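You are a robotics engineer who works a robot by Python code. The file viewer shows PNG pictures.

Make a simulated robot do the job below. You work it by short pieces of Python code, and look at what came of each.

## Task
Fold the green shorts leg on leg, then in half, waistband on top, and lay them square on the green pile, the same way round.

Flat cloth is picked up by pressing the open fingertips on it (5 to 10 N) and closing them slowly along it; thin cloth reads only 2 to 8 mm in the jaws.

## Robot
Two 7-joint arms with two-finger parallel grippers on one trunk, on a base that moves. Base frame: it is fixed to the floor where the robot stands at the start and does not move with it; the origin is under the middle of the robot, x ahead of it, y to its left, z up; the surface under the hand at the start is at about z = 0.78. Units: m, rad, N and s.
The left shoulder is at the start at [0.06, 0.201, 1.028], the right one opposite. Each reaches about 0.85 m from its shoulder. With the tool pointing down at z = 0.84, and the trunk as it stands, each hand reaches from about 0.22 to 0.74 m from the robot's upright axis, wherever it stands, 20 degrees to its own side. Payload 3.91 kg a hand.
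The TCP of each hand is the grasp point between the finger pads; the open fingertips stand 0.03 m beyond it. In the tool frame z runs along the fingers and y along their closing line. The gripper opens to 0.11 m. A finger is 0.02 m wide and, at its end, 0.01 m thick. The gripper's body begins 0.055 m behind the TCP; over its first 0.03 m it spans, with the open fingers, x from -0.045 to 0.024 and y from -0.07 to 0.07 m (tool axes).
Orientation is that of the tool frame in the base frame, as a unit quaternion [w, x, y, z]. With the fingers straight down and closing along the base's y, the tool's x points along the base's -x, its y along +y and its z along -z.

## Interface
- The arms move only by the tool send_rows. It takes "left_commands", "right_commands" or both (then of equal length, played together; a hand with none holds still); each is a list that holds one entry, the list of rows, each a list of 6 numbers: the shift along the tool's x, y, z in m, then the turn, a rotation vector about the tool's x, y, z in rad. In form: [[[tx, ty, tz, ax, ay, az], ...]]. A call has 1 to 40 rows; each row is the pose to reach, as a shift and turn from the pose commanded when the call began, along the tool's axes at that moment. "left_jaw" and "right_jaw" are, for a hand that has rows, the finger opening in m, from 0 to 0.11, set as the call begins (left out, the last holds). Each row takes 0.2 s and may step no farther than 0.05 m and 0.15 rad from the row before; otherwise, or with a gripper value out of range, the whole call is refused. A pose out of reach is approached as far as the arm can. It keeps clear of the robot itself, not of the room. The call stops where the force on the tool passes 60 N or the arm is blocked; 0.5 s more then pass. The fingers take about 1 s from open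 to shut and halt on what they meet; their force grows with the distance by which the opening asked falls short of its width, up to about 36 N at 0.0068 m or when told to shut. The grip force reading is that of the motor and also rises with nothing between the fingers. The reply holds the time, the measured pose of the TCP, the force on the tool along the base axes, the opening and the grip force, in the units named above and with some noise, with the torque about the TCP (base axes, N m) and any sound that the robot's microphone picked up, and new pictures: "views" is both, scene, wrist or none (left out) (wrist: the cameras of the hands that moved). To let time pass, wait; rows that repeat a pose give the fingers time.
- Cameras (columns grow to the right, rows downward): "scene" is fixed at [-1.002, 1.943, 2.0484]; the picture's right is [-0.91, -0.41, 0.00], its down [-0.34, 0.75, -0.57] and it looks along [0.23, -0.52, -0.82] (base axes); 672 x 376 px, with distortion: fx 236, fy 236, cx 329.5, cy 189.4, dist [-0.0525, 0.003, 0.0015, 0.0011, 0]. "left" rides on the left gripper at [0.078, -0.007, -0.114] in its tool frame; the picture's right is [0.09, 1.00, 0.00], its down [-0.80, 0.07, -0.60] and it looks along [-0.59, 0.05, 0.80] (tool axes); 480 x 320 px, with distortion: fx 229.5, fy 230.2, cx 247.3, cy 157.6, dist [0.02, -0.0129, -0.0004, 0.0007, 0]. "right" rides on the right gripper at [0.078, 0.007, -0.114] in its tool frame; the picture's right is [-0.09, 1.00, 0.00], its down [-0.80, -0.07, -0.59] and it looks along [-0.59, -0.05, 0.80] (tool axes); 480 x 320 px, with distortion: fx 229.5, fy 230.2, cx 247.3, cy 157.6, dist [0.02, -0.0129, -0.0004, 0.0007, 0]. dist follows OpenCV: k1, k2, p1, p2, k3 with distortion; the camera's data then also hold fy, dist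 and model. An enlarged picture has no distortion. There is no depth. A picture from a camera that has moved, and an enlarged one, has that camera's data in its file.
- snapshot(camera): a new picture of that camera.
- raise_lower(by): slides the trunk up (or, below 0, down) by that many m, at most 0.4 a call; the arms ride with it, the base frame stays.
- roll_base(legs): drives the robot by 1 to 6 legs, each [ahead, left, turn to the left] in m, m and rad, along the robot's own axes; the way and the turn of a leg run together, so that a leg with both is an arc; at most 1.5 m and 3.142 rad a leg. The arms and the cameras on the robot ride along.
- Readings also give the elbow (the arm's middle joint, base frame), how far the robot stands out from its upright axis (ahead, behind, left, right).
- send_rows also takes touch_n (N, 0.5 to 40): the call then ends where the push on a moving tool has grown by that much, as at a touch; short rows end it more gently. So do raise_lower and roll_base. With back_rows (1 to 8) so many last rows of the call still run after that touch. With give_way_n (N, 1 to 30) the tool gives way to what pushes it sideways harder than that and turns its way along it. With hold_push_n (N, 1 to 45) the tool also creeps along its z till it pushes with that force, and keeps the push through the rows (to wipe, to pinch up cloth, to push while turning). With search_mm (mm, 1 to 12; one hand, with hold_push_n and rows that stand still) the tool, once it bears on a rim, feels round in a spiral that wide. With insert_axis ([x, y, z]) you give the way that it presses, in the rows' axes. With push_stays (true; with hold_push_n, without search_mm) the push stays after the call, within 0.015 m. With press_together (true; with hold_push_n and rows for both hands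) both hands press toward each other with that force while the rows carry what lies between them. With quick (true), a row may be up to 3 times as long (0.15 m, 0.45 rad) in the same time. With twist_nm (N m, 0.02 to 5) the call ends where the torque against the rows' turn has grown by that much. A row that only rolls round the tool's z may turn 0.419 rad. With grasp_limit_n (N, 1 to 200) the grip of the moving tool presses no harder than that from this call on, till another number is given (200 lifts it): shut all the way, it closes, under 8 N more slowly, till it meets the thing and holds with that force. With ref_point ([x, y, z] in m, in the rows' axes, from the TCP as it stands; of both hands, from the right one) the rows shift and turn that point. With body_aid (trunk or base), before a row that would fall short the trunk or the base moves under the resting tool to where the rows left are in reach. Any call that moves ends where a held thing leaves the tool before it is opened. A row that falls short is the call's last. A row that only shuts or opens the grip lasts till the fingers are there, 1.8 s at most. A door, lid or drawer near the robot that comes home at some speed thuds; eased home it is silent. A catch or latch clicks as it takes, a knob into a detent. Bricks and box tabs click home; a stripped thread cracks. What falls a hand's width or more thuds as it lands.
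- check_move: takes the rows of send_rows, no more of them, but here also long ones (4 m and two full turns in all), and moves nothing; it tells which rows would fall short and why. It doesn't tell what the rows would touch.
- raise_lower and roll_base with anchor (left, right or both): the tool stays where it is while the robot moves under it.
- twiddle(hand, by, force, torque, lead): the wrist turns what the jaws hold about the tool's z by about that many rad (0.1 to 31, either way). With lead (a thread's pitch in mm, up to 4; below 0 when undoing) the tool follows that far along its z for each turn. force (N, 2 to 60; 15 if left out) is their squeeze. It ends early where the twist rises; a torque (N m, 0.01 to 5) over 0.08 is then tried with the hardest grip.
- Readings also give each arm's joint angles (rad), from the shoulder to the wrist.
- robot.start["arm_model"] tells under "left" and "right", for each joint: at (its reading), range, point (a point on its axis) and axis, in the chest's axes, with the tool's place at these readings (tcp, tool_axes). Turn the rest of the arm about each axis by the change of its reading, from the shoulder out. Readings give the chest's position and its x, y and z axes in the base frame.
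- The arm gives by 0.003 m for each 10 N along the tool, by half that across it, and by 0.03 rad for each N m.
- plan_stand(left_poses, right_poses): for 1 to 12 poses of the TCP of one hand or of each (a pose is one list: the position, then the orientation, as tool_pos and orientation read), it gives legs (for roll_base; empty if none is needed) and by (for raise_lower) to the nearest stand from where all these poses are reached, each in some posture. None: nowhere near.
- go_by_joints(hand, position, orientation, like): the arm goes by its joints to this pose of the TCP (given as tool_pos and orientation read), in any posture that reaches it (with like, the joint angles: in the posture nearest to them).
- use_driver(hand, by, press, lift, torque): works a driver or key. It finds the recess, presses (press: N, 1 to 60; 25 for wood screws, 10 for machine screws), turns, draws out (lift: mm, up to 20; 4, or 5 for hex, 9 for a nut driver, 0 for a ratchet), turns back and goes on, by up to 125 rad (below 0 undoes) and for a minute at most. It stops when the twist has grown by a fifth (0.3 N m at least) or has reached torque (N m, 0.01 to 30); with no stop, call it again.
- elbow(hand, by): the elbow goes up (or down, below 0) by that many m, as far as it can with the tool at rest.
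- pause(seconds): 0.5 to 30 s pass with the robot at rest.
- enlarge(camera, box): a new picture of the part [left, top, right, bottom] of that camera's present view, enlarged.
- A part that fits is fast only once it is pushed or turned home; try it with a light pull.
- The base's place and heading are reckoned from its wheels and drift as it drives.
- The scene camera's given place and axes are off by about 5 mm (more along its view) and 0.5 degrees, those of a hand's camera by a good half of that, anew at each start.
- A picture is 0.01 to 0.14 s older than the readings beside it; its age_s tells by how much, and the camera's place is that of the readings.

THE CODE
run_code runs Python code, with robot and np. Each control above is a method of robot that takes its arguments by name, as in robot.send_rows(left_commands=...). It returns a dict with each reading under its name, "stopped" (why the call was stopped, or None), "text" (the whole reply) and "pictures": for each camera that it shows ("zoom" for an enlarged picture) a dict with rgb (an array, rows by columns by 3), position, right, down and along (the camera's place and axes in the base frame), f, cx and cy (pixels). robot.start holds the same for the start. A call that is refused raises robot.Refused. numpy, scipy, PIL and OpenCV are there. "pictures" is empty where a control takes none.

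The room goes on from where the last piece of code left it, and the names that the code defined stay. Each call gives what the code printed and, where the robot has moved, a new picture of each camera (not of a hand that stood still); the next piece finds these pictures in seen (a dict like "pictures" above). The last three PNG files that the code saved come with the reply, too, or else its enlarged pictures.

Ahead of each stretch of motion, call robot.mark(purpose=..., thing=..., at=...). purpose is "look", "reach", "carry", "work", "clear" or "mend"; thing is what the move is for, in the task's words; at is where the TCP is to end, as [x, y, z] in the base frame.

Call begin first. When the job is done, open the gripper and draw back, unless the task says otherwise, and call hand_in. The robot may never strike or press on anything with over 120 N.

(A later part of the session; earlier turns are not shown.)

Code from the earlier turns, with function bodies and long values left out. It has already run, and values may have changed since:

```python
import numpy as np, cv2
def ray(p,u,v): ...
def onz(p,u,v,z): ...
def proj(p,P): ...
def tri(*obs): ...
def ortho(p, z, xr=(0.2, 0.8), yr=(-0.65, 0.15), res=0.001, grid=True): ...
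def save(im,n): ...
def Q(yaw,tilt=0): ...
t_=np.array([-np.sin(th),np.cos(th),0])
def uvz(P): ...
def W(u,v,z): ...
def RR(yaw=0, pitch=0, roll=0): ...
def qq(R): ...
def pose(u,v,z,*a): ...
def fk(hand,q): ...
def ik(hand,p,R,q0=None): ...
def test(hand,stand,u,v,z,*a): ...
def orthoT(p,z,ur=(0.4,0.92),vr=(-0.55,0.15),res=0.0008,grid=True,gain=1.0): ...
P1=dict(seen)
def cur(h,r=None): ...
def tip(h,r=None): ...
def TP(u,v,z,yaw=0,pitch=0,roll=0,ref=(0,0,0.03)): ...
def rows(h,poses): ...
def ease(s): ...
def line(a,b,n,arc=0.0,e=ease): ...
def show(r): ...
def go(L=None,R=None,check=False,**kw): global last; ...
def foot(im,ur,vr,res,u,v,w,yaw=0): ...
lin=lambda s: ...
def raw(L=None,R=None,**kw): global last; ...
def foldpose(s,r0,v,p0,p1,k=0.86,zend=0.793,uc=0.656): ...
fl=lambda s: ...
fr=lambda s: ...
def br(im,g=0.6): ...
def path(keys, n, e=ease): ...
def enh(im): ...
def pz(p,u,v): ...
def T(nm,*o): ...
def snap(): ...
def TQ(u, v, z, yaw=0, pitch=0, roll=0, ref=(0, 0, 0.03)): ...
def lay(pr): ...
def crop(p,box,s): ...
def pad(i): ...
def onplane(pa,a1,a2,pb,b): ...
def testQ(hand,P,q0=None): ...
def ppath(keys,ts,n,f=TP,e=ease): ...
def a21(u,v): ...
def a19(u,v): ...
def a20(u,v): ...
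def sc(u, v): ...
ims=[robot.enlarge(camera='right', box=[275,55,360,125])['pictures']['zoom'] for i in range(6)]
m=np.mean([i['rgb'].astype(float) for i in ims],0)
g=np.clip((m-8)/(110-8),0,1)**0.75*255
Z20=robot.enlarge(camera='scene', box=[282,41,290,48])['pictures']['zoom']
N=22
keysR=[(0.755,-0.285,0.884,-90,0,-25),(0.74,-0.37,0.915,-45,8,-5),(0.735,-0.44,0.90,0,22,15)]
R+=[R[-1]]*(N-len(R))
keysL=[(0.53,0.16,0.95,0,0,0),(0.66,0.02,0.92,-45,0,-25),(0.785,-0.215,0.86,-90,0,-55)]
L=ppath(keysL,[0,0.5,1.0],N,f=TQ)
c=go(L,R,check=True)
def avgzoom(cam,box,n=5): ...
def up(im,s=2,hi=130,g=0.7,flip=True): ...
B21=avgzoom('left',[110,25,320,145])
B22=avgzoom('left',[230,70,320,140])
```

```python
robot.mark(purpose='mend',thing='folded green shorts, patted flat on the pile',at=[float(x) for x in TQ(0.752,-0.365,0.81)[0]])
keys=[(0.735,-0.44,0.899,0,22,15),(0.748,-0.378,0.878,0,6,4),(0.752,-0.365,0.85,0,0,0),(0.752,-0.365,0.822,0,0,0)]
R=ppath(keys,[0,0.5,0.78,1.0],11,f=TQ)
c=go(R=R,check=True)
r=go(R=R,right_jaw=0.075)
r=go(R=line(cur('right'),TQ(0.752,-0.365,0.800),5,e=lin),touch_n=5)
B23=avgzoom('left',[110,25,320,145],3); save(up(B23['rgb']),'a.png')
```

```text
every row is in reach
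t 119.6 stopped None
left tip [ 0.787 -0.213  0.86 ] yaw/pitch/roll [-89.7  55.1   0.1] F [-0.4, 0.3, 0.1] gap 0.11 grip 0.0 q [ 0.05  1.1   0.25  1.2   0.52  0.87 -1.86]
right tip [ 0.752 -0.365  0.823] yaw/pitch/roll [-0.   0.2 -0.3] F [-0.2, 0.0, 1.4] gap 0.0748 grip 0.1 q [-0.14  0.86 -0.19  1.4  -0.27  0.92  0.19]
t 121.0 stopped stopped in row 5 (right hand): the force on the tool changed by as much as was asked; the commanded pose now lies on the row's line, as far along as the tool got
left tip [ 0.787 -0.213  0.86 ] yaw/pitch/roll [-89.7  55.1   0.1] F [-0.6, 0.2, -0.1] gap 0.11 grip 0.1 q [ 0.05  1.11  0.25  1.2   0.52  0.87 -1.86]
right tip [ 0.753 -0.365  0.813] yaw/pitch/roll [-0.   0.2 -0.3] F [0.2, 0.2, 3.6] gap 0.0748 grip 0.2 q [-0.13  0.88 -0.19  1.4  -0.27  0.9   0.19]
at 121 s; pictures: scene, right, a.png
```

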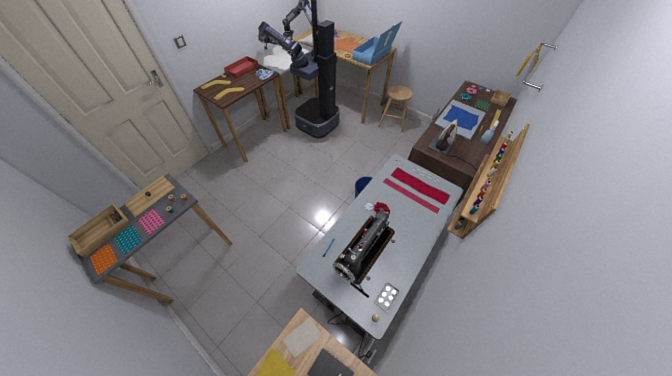

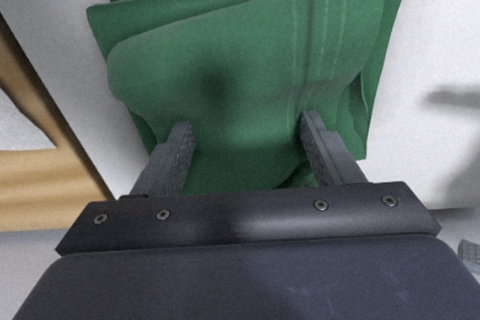

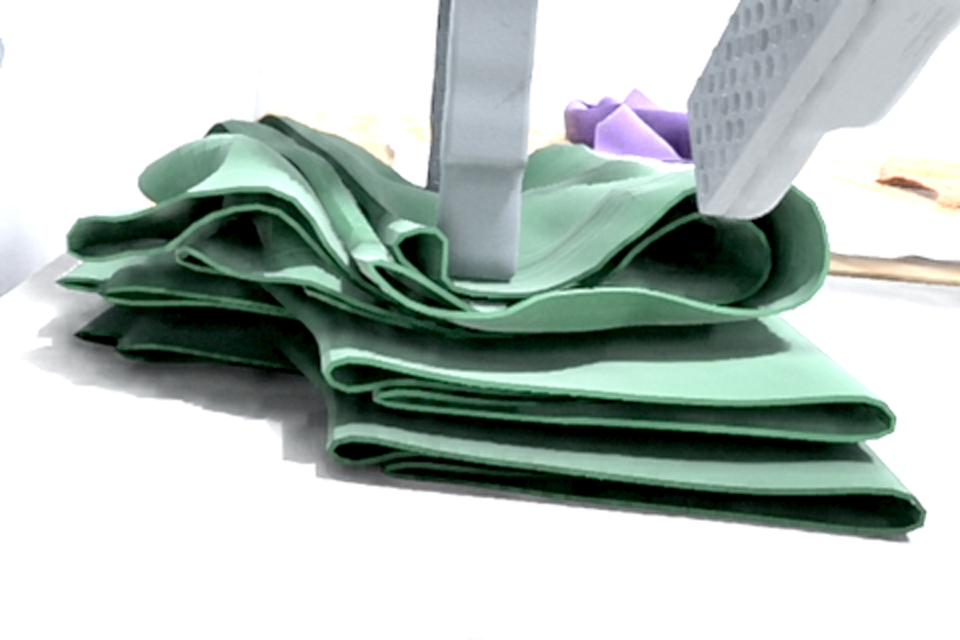

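```python
keys=[(0.753,-0.365,0.813,0,0,0),(0.751,-0.365,0.85,0,0,0),(0.725,-0.367,0.872,0,0,0),(0.697,-0.368,0.868,0,0,0)]
r=go(R=ppath(keys,[0,0.4,0.72,1.0],7,f=TQ))
B24=avgzoom('left',[110,25,320,145],3); save(up(B24['rgb']),'a.png')
P21=snap()
save(br(orthoT(P21['right'],0.825,(0.62,0.92),(-0.5,-0.2),0.0006),0.7),'b.png')
```

```text
t 122.9 stopped None
left tip [ 0.787 -0.213  0.86 ] yaw/pitch/roll [-89.7  55.1   0.1] F [-0.7, 0.2, 0.2] gap 0.11 grip 0.0 q [ 0.05  1.11  0.25  1.2   0.52  0.87 -1.86]
right tip [ 0.697 -0.368  0.867] yaw/pitch/roll [-0.  -0.2  0.1] F [0.4, -0.3, 0.0] gap 0.075 grip 0.1 q [-0.19  0.65 -0.2   1.62 -0.29  0.91  0.22]
at 123 s; pictures: scene, right, a.png, b.png
```

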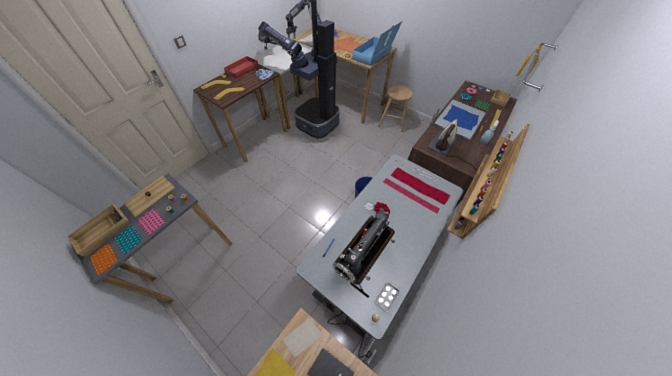

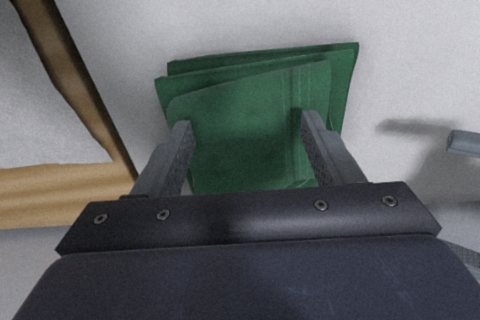

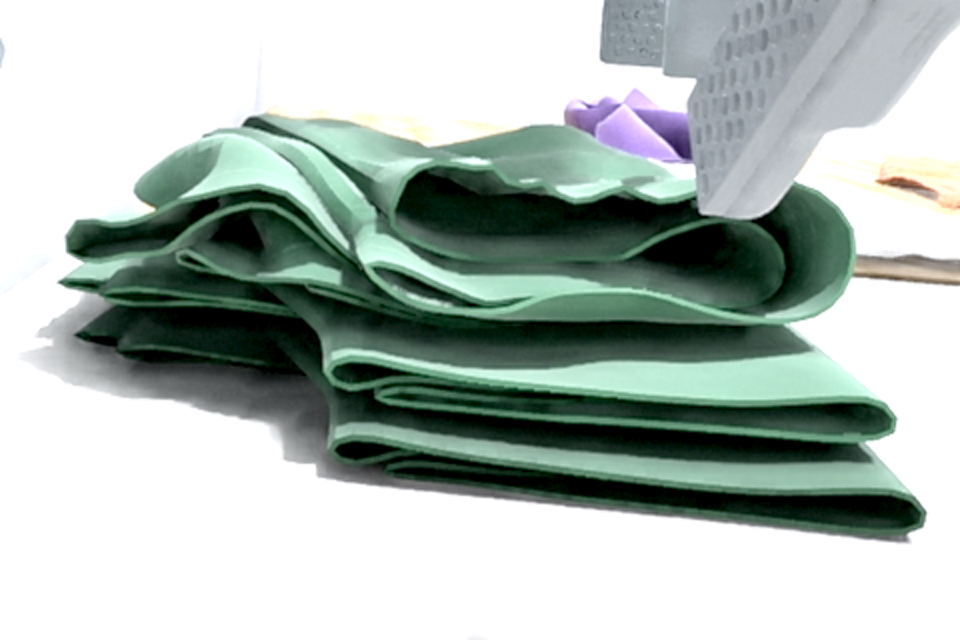

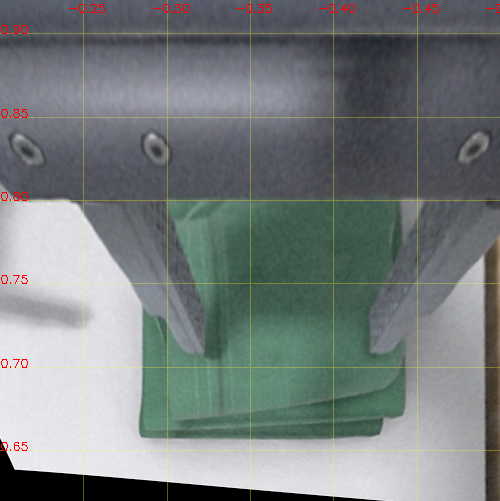

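```python
robot.mark(purpose='mend',thing='folded green shorts, patted flat on the pile',at=[float(x) for x in TQ(0.693,-0.37,0.812,12)[0]])
r=go(R=line(cur('right'),TQ(0.693,-0.370,0.822,12),6),right_jaw=0.08)
r=go(R=line(cur('right'),TQ(0.693,-0.370,0.800,12),5,e=lin),touch_n=6)
B25=avgzoom('left',[110,25,320,145],3); save(up(B25['rgb']),'a.png')
```

```text
t 124.4 stopped None
left tip [ 0.787 -0.213  0.86 ] yaw/pitch/roll [-89.7  55.1   0.1] F [-0.5, 0.1, 0.2] gap 0.11 grip 0.0 q [ 0.05  1.1   0.25  1.2   0.52  0.87 -1.86]
right tip [ 0.693 -0.37   0.822] yaw/pitch/roll [12.2 -0.1 -0.1] F [0.1, 0.5, 0.9] gap 0.08 grip 0.2 q [-0.13  0.72 -0.16  1.66 -0.34  0.8   0.04]
t 126.2 stopped stopped in row 5 (right hand): the force on the tool changed by as much as was asked; the commanded pose now lies on the row's line, as far along as the tool got
left tip [ 0.787 -0.213  0.86 ] yaw/pitch/roll [-89.7  55.1   0.1] F [-0.4, 0.3, 0.3] gap 0.11 grip 0.1 q [ 0.05  1.11  0.25  1.2   0.52  0.88 -1.86]
right tip [ 0.693 -0.37   0.807] yaw/pitch/roll [12.1  0.  -0.1] F [-0.1, 0.2, 3.6] gap 0.08 grip 0.0 q [-0.12  0.76 -0.17  1.66 -0.35  0.76  0.05]
at 126 s; pictures: scene, right, a.png
```

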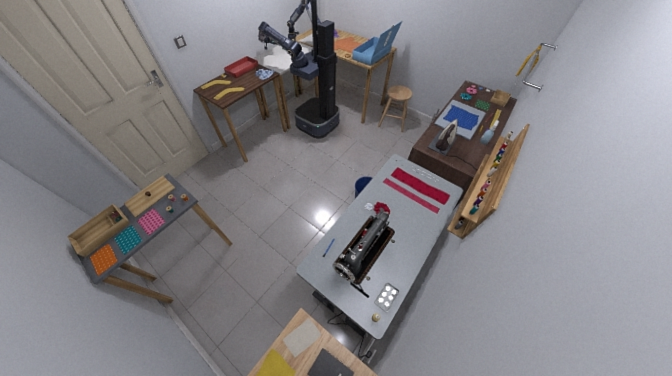

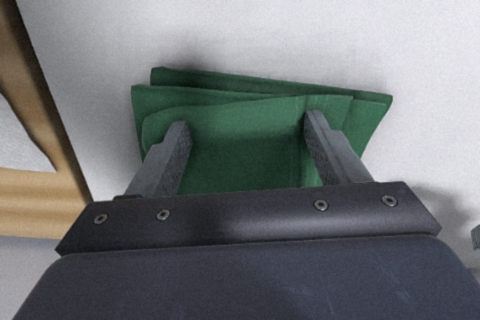

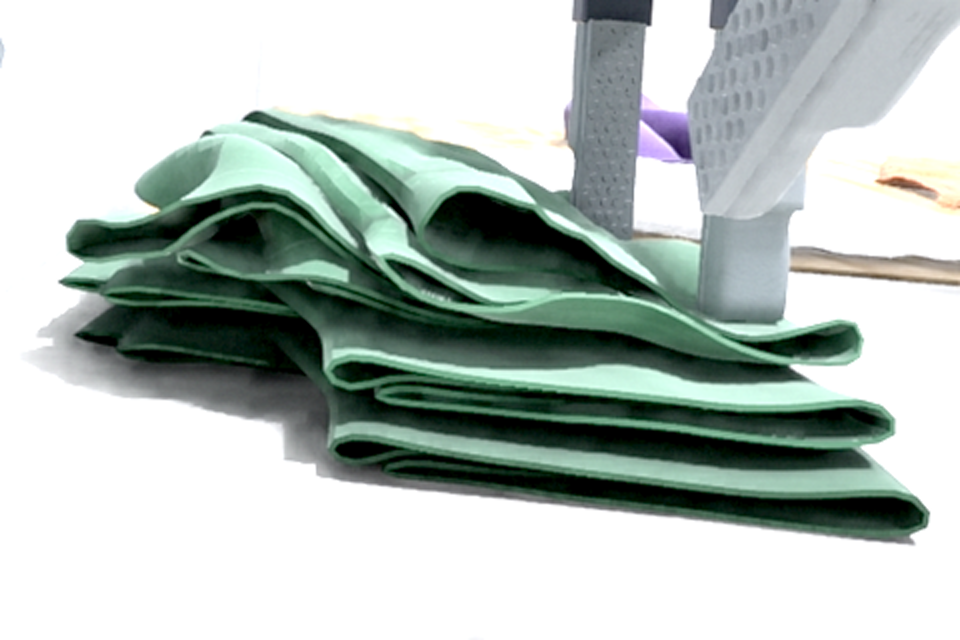

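```python
robot.mark(purpose='mend',thing='folded green shorts, patted flat on the pile',at=[float(x) for x in TQ(0.818,-0.372,0.81,0,6)[0]])
keys=[(0.693,-0.370,0.807,12,0,0),(0.695,-0.370,0.845,11,0,0),(0.75,-0.371,0.872,6,2,0),(0.802,-0.372,0.855,0,5,0),(0.809,-0.372,0.832,0,6,0),(0.815,-0.372,0.819,0,6,0)]
R=ppath(keys,[0,0.2,0.48,0.72,0.87,1.0],14,f=TQ)
c=go(R=R+[TQ(0.82,-0.372,0.80,0,6)],check=True)
r=go(R=R[:10],right_jaw=0.07)
B26=avgzoom('left',[110,25,320,145],3); save(up(B26['rgb']),'a.png')
P22=snap()
save(foot(br(orthoT(P22['right'],0.83,(0.62,0.92),(-0.5,-0.2),0.0006),0.7),(0.62,0.92),(-0.5,-0.2),0.0006,0.812,-0.372,0.07),'b.png')
```

```text
every row is in reach
t 128.6 stopped None
left tip [ 0.787 -0.213  0.86 ] yaw/pitch/roll [-89.7  55.1   0.1] F [-0.4, 0.2, 0.3] gap 0.11 grip 0.0 q [ 0.05  1.1   0.25  1.2   0.52  0.87 -1.86]
right tip [ 0.807 -0.373  0.842] yaw/pitch/roll [-0.2  5.7  0.3] F [-0.3, 0.1, 0.1] gap 0.069 grip 0.0 q [-0.12  0.9  -0.18  1.23 -0.26  0.94  0.15]
at 129 s; pictures: scene, right, a.png, b.png
```

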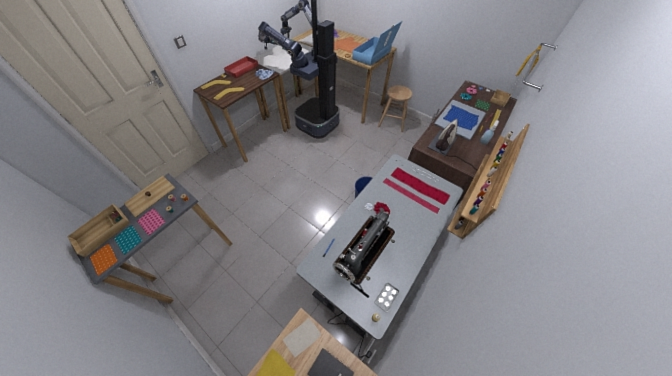

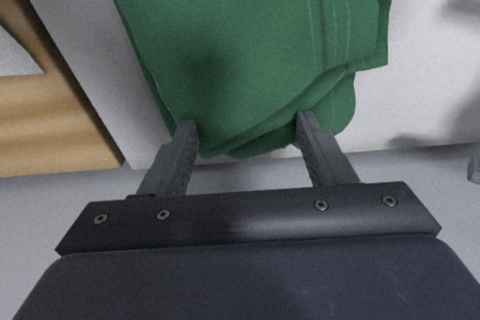

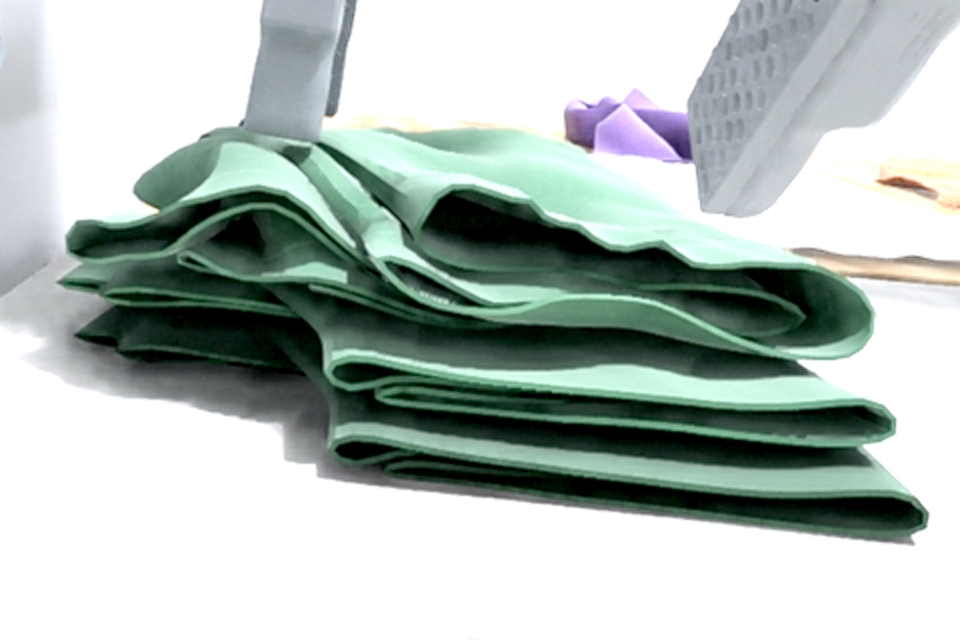

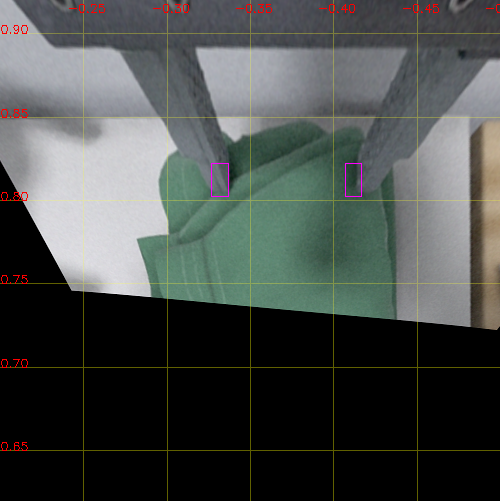

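```python
r=go(R=line(cur('right'),TQ(0.817,-0.371,0.818,0,6),4,e=lin))
r=go(R=line(cur('right'),TQ(0.821,-0.371,0.798,0,6),5,e=lin),touch_n=5)
B27=avgzoom('left',[110,25,320,145],3); save(up(B27['rgb']),'a.png')
```

```text
t 129.8 stopped None
left tip [ 0.787 -0.213  0.86 ] yaw/pitch/roll [-89.7  55.1   0.1] F [-0.2, 0.2, 0.2] gap 0.11 grip 0.1 q [ 0.05  1.1   0.25  1.2   0.52  0.87 -1.86]
right tip [ 0.816 -0.37   0.818] yaw/pitch/roll [-0.2  5.7  0.3] F [-0.8, -0.1, 2.6] gap 0.0688 grip 0.1 q [-0.1   0.96 -0.18  1.19 -0.26  0.91  0.15]
t 131.5 stopped stopped in row 5 (right hand): the force on the tool changed by as much as was asked; the commanded pose now lies on the row's line, as far along as the tool got
left tip [ 0.787 -0.213  0.86 ] yaw/pitch/roll [-89.7  55.1   0.1] F [-0.3, 0.3, 0.1] gap 0.11 grip 0.1 q [ 0.05  1.1   0.25  1.2   0.52  0.87 -1.86]
right tip [ 0.818 -0.371  0.809] yaw/pitch/roll [-0.2  6.3  0.1] F [-0.3, 0.1, 3.3] gap 0.069 grip 0.0 q [-0.09  0.98 -0.18  1.19 -0.26  0.88  0.15]
at 131 s; pictures: scene, right, a.png
```

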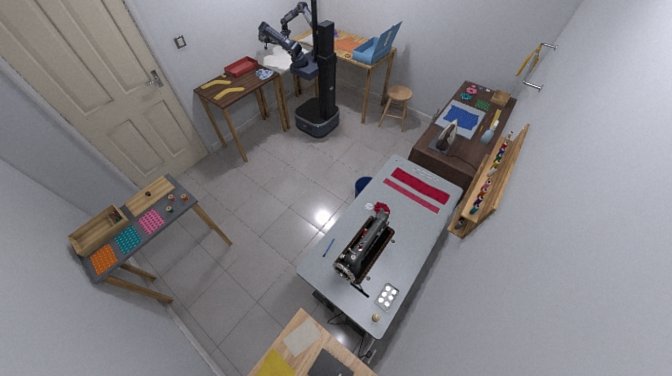

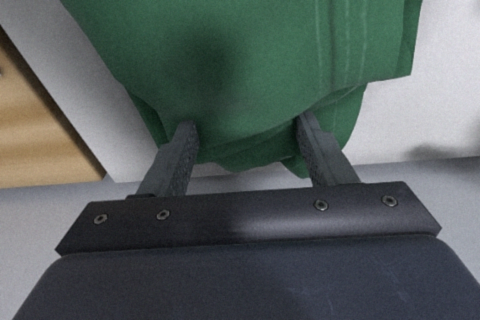

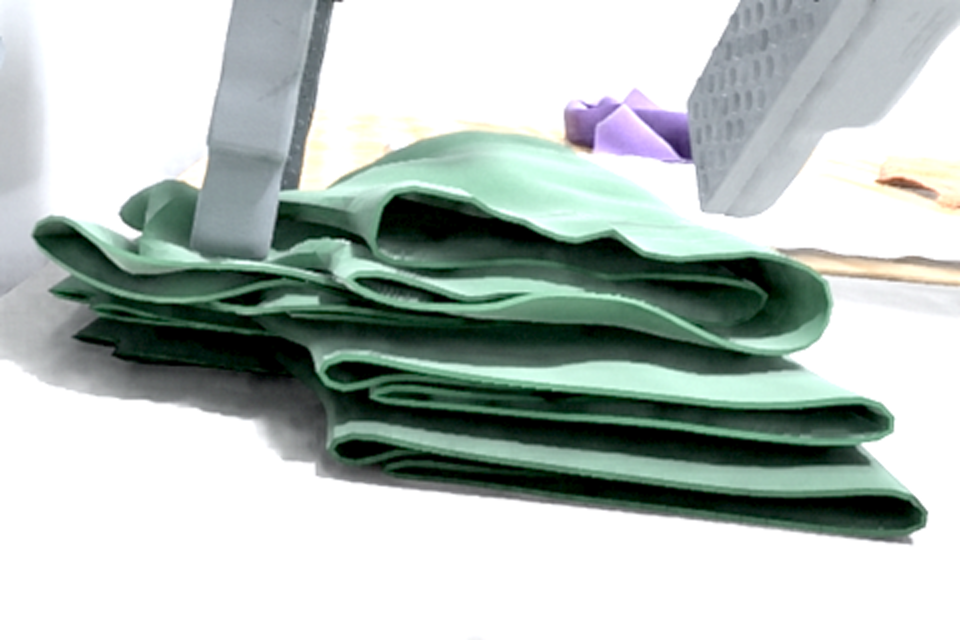

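```python
keys=[(0.818,-0.371,0.809,0,6,0),(0.813,-0.371,0.85,0,6,0),(0.77,-0.374,0.895,0,4,0),(0.73,-0.378,0.915,0,3,0)]
robot.mark(purpose='clear',thing='folded green shorts',at=[float(x) for x in TQ(*keys[-1])[0]])
r=go(R=ppath(keys,[0,0.3,0.72,1.0],8,f=TQ),right_jaw=0.11)
B28=avgzoom('left',[110,25,320,145],3); save(up(B28['rgb']),'a.png')
P23=snap()
save(br(orthoT(P23['right'],0.82,(0.62,0.92),(-0.5,-0.2),0.0005),0.7),'b.png')
A28=avgzoom('right',[150,0,370,190],3); save(cv2.resize(enh(A28['rgb']),None,fx=1.8,fy=1.8,interpolation=cv2.INTER_CUBIC),'c.png')
```

```text
t 133.6 stopped None
left tip [ 0.787 -0.213  0.86 ] yaw/pitch/roll [-89.7  55.1   0.1] F [-0.2, 0.3, 0.2] gap 0.11 grip 0.1 q [ 0.05  1.11  0.25  1.2   0.52  0.87 -1.86]
right tip [ 0.73  -0.378  0.914] yaw/pitch/roll [ 0.4  3.  -0.1] F [0.3, -0.2, -0.1] gap 0.11 grip 0.1 q [-0.2   0.62 -0.19  1.49 -0.28  1.02  0.17]
at 134 s; pictures: scene, right, a.png, b.png, c.png
```

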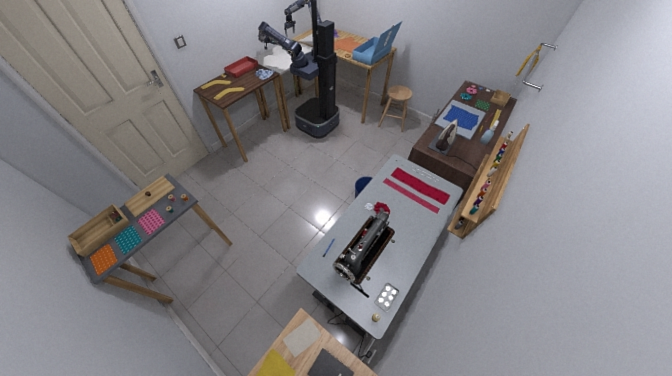

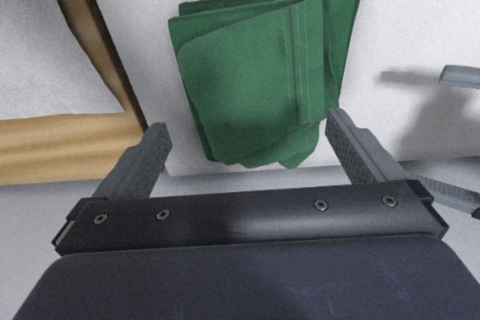

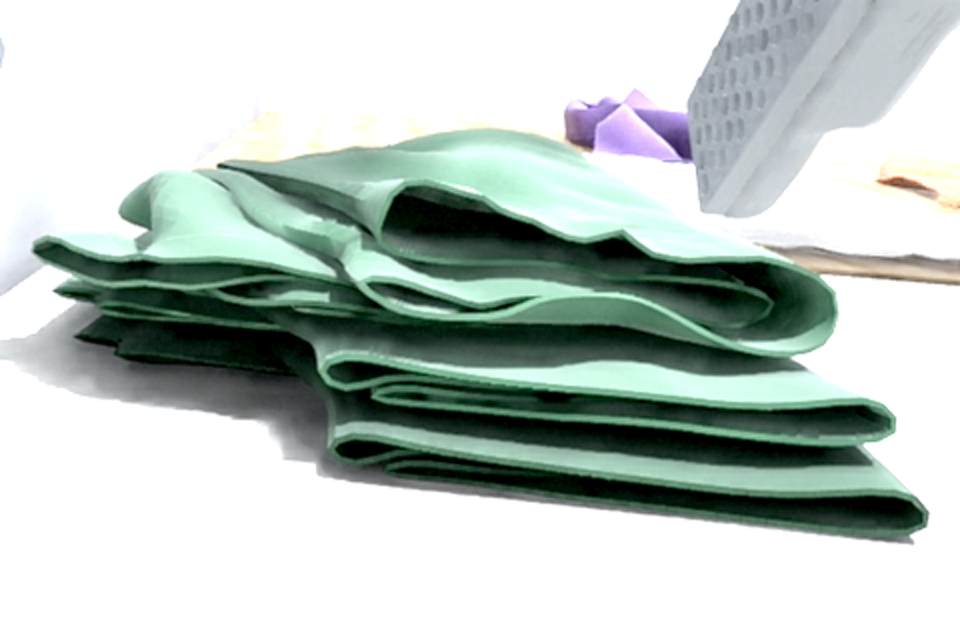

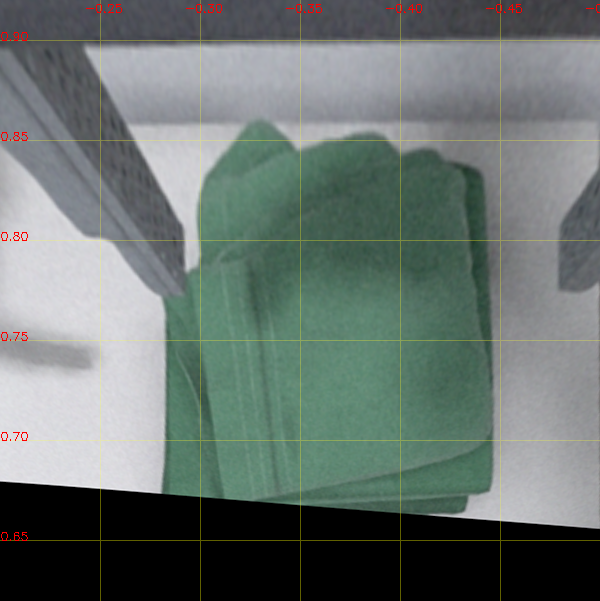

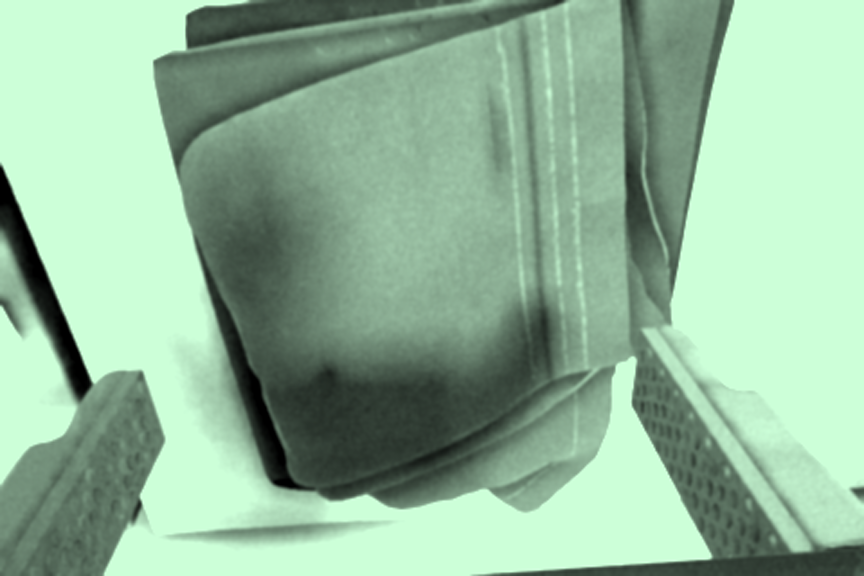

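```python
def b28(x,y): return (959-x)/2,(639-y)/2
def onv(p,px,v):
    dd=ray(p,*px); return p['position']+dd*(v-p['position']@t_)/(dd@t_)
for v in (-0.37,-0.40,-0.43): print('hump',uvz(onv(B28,b28(490,130),v)))
for nm,x,y,v in [('waist far top',410,182,-0.30),('waist mid top',580,240,-0.305),('waist near top',760,258,-0.312),('waist near side',835,310,-0.313),('hem corner',35,243,-0.325),('leg bump',165,172,-0.38),('fold far',218,163,-0.41),('pile near corner',893,420,-0.277),('pile far corner',322,370,-0.277),('low near',927,515,-0.266)]:
    print(nm,uvz(onv(B28,b28(x,y),v)))
T('hem corner',(B28,*b28(35,243)),(A28,528/1.8,510/1.8))
T('waist far corner',(B28,*b28(382,215)),(A28,630/1.8,357/1.8))
```

```text
hump [ 0.748 -0.37   0.848]
hump [ 0.745 -0.4    0.845]
hump [ 0.742 -0.43   0.842]
waist far top [ 0.773 -0.3    0.841]
waist mid top [ 0.732 -0.305  0.83 ]
waist near top [ 0.687 -0.312  0.827]
waist near side [ 0.668 -0.313  0.816]
hem corner [ 0.87  -0.325  0.813]
leg bump [ 0.848 -0.38   0.826]
fold far [ 0.836 -0.41   0.825]
pile near corner [ 0.671 -0.277  0.803]
pile far corner [ 0.789 -0.277  0.803]
low near [ 0.669 -0.266  0.789]
hem corner [ 0.869 -0.327  0.812] [0.0014, 0.0014]
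waist far corner [ 0.778 -0.298  0.832] [0.0009, 0.0009]
at 134 s; pictures: none, as the robot has not moved
```

```python
robot.mark(purpose='mend',thing='folded green shorts, patted flat and square on the pile',at=[float(x) for x in TQ(0.752,-0.367,0.812,-17)[0]])
keys=[(0.73,-0.378,0.914,0.4,3,0),(0.754,-0.370,0.868,-11,0.5,0),(0.7565,-0.369,0.838,-12.7,0,0),(0.7555,-0.3685,0.825,-13.5,0,0),(0.752,-0.3665,0.819,-17,0,0)]
R=ppath(keys,[0,0.42,0.66,0.8,1.0],12,f=TQ,e=lambda s:0.5*s+0.5*ease(s))
c=go(R=R,check=True)
r=go(R=R,right_jaw=0.095)
r=go(R=line(cur('right'),TQ(0.752,-0.3665,0.800,-17),5,e=lin),touch_n=5)
B29=avgzoom('left',[110,25,320,145],3); save(up(B29['rgb']),'a.png')
```

```text
every row is in reach
t 136.2 stopped None
left tip [ 0.787 -0.213  0.86 ] yaw/pitch/roll [-89.7  55.1   0.1] F [-0.1, 0.6, 0.1] gap 0.11 grip 0.0 q [ 0.05  1.1   0.25  1.2   0.52  0.87 -1.86]
right tip [ 0.752 -0.367  0.819] yaw/pitch/roll [-17.   -0.2  -0.1] F [1.1, -0.1, 1.3] gap 0.0948 grip 0.0 q [-0.17  0.87 -0.25  1.39 -0.2   0.91  0.43]
t 137.9 stopped stopped in row 5 (right hand): the force on the tool changed by as much as was asked; the commanded pose now lies on the row's line, as far along as the tool got
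left tip [ 0.787 -0.213  0.86 ] yaw/pitch/roll [-89.7  55.1   0.1] F [0.2, 0.6, 0.0] gap 0.11 grip 0.1 q [ 0.05  1.1   0.25  1.2   0.52  0.87 -1.86]
right tip [ 0.752 -0.366  0.812] yaw/pitch/roll [-17.   -0.4   0. ] F [1.0, -0.4, 3.8] gap 0.0948 grip 0.0 q [-0.17  0.88 -0.25  1.39 -0.2   0.89  0.43]
at 138 s; pictures: scene, right, a.png
```

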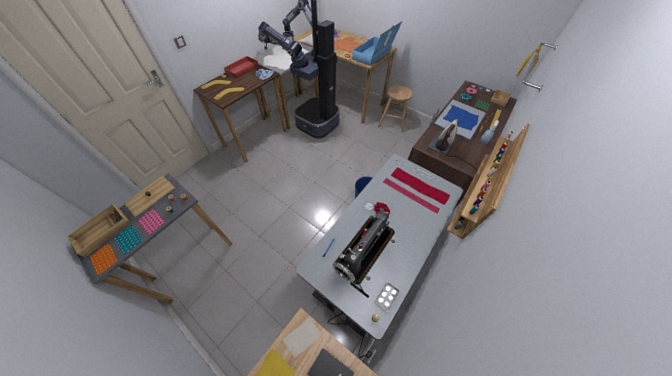

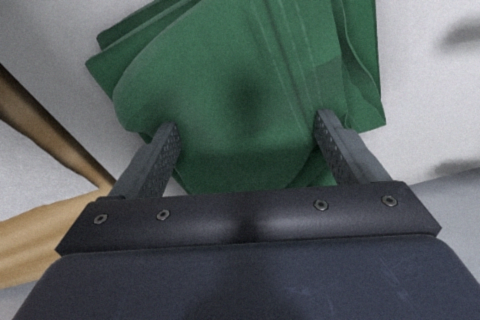

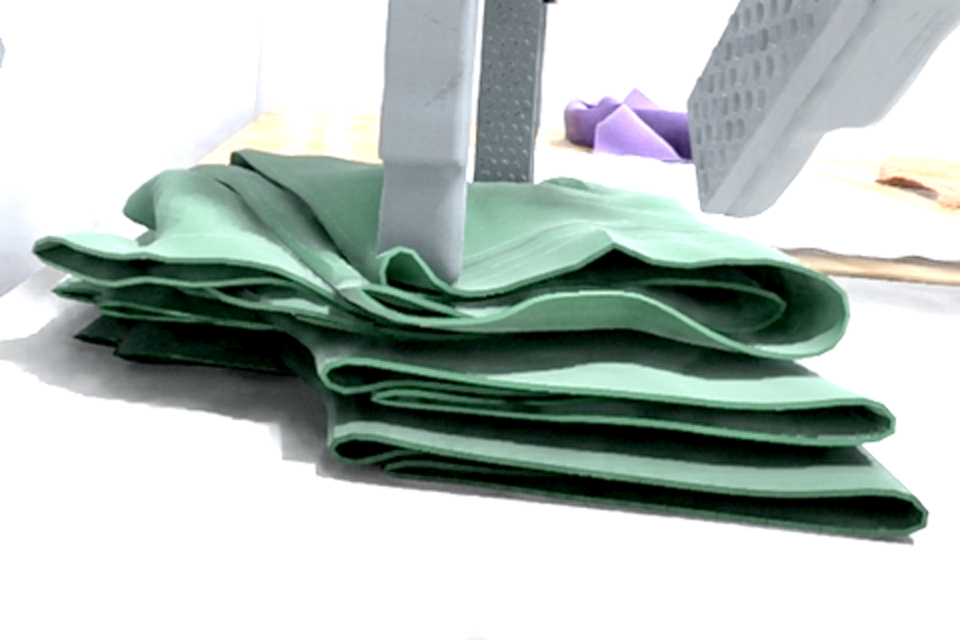

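```python
keys=[(0.752,-0.366,0.812,-17,0,0),(0.751,-0.366,0.86,-16,0,0),(0.725,-0.37,0.93,-7,1,0),(0.70,-0.375,0.975,0,2,0)]
robot.mark(purpose='clear',thing='folded green shorts',at=[float(x) for x in TQ(*keys[-1])[0]])
R=ppath(keys,[0,0.28,0.72,1.0],10,f=TQ)
r=go(R=R[:4])
r=go(R=R[4:],right_jaw=0.11)
B30=avgzoom('left',[110,25,320,145],3); save(up(B30['rgb']),'a.png')
P24=snap()
A30=avgzoom('right',[160,0,350,165],3)
save(br(orthoT(A30,0.815,(0.62,0.92),(-0.5,-0.2),0.0005),0.7),'b.png')
save(cv2.resize(enh(A30['rgb']),None,fx=1.8,fy=1.8,interpolation=cv2.INTER_CUBIC),'c.png')
```

```text
t 139.1 stopped None
left tip [ 0.787 -0.213  0.86 ] yaw/pitch/roll [-89.7  55.1   0.1] F [-0.3, 0.5, 0.3] gap 0.11 grip 0.1 q [ 0.05  1.1   0.25  1.2   0.52  0.87 -1.86]
right tip [ 0.749 -0.366  0.871] yaw/pitch/roll [-15.8   0.4   0.1] F [0.2, 0.1, -0.4] gap 0.095 grip 0.1 q [-0.21  0.77 -0.25  1.39 -0.21  1.    0.42]
t 140.8 stopped None
left tip [ 0.787 -0.213  0.86 ] yaw/pitch/roll [-89.7  55.1   0.1] F [0.0, 0.3, 0.1] gap 0.11 grip 0.0 q [ 0.05  1.11  0.25  1.2   0.52  0.88 -1.86]
right tip [ 0.7   -0.375  0.975] yaw/pitch/roll [ 0.3  1.7 -0.1] F [0.3, 0.3, -0.4] gap 0.11 grip 0.0 q [-0.26  0.48 -0.2   1.51 -0.28  1.17  0.19]
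at 141 s; pictures: scene, right, a.png, b.png, c.png
```

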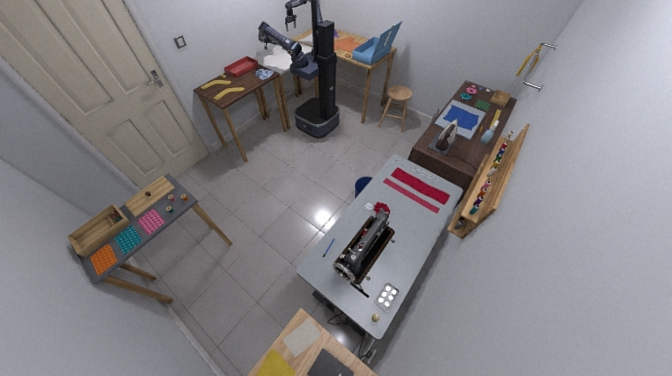

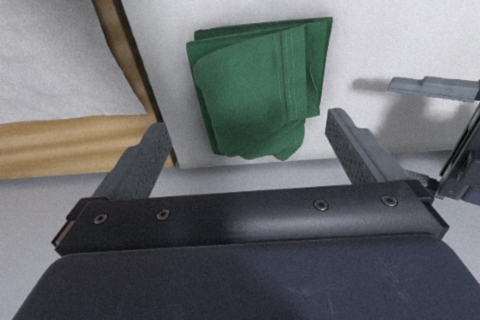

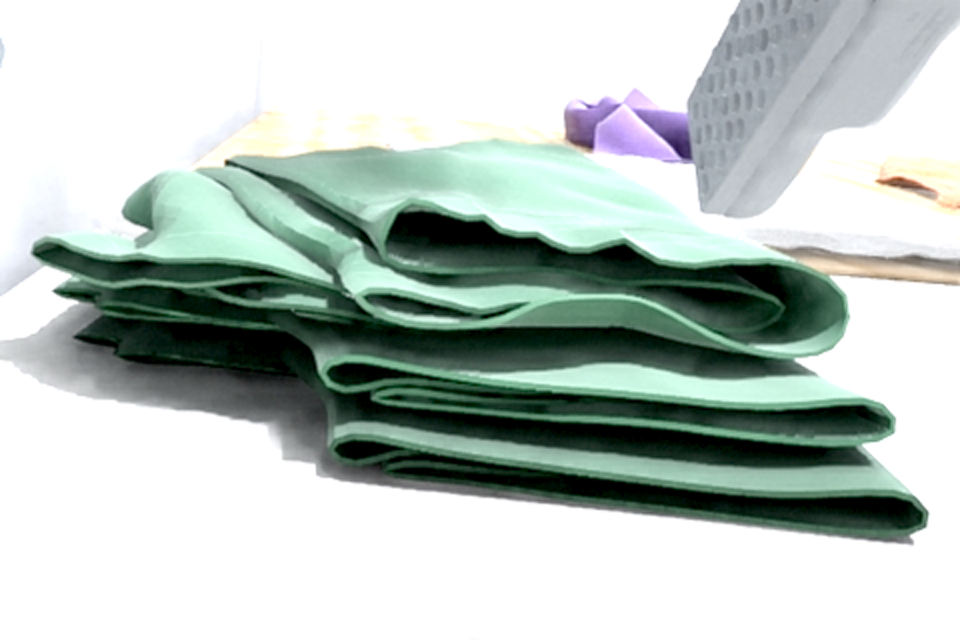

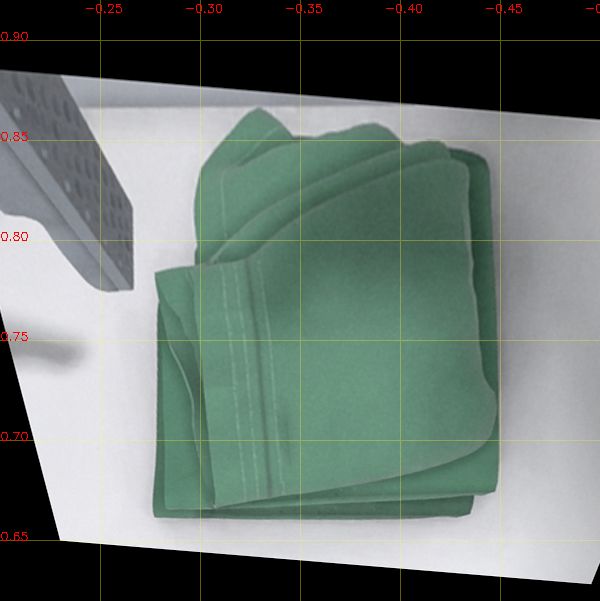

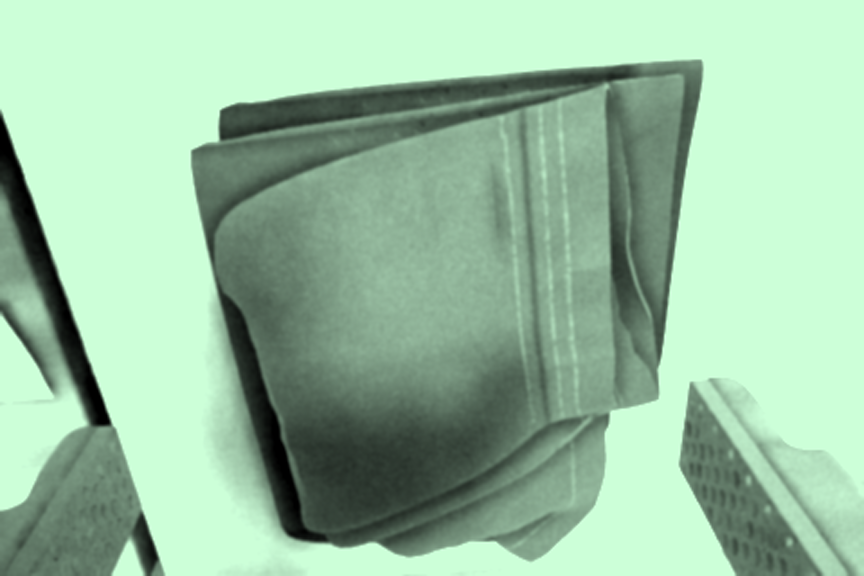

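```python
L=ppath([(0.787,-0.213,0.86,-90,0,-55),(0.72,-0.12,0.915,-80,0,-36),(0.58,0.03,0.99,-55,0,-8)],[0,0.4,1.0],14,f=TQ)
R=ppath([(0.70,-0.375,0.975,0,2,0),(0.61,-0.378,1.0,0,8,0)],[0,1.0],14,f=TQ)
c=go(L,R,check=True)
if 'every row is in reach' in c['text']:
    robot.mark(purpose='clear',thing='green pile with the folded shorts',at=[float(x) for x in L[-1][0]])
    r=go(L,R)
    A31=avgzoom('right',[175,40,335,185],3); save(cv2.resize(br(A31['rgb'],0.7),None,fx=1.6,fy=1.6,interpolation=cv2.INTER_CUBIC),'a.png')
    z=robot.enlarge(camera='scene', box=[215,15,375,110])['pictures']['zoom']; save(z['rgb'],'c.png')
    # pile's visible corners now, against where they were at the start
    save(br(np.hstack([orthoT(P1['left'],0.795,(0.62,0.92),(-0.5,-0.2),0.0006),orthoT(A31,0.795,(0.62,0.92),(-0.5,-0.2),0.0006)]),0.7),'b.png')
```

```text
every row is in reach
t 144.6 stopped None
left tip [0.58 0.03 0.99] yaw/pitch/roll [-54.6   6.7  -4.7] F [0.1, 0.2, -0.2] gap 0.11 grip 0.1 q [-0.38  0.16 -0.28  1.88 -0.18  1.13 -0.78]
right tip [ 0.61  -0.377  0.999] yaw/pitch/roll [-0.3  7.9  0.1] F [0.0, 0.1, 0.0] gap 0.11 grip 0.0 q [-0.36  0.15 -0.2   1.88 -0.39  1.06  0.33]
at 145 s; pictures: scene, right, left, a.png, c.png, b.png
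```

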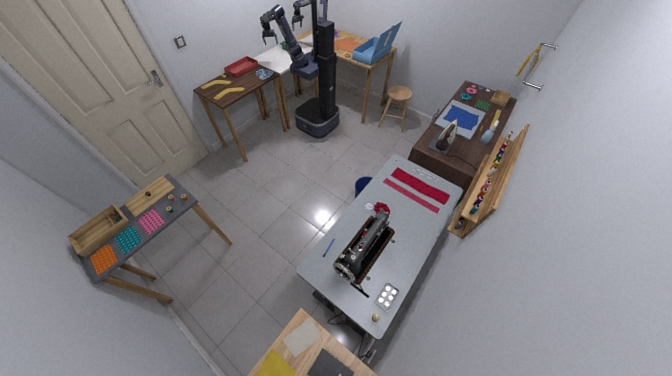

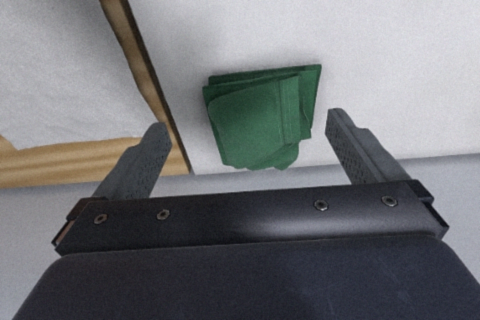

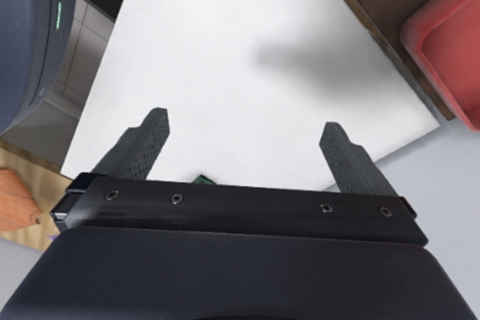

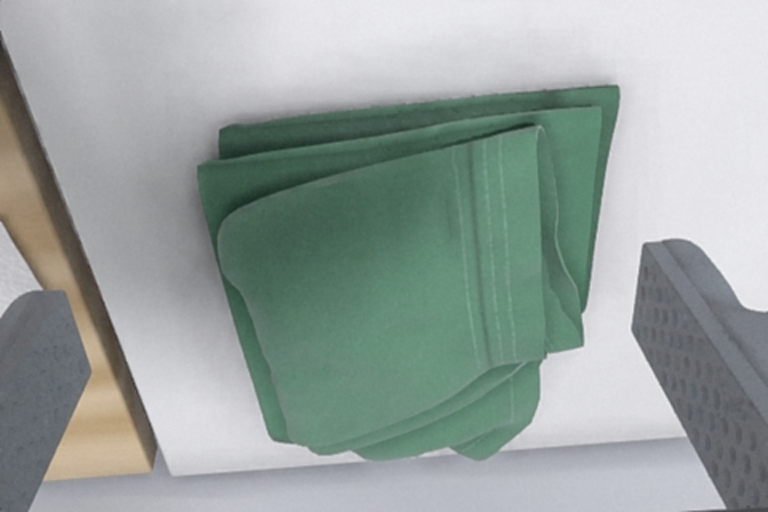

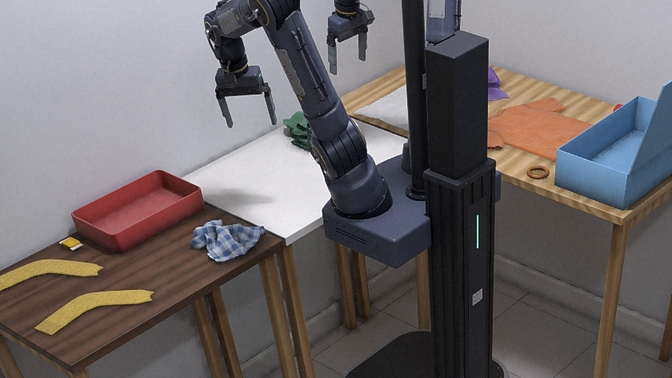

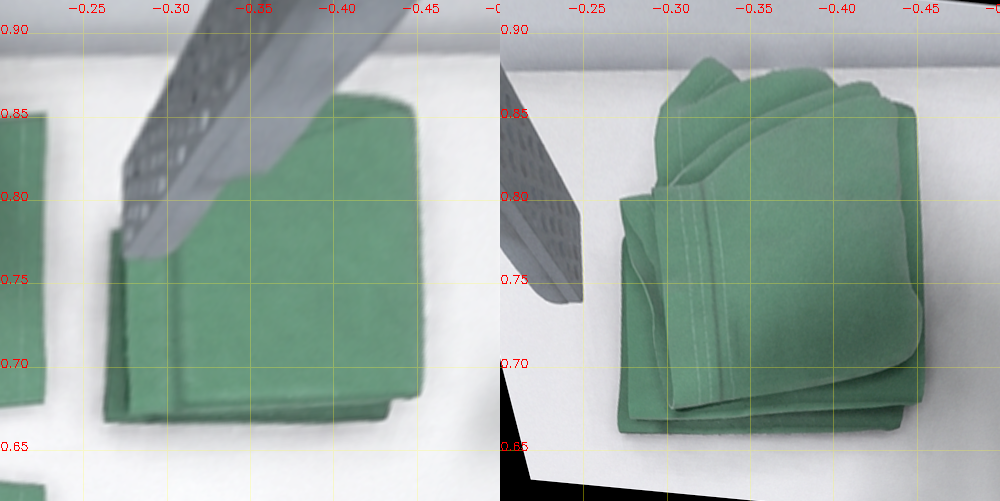

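Request:
hand_in()

```text
Handed in.
```

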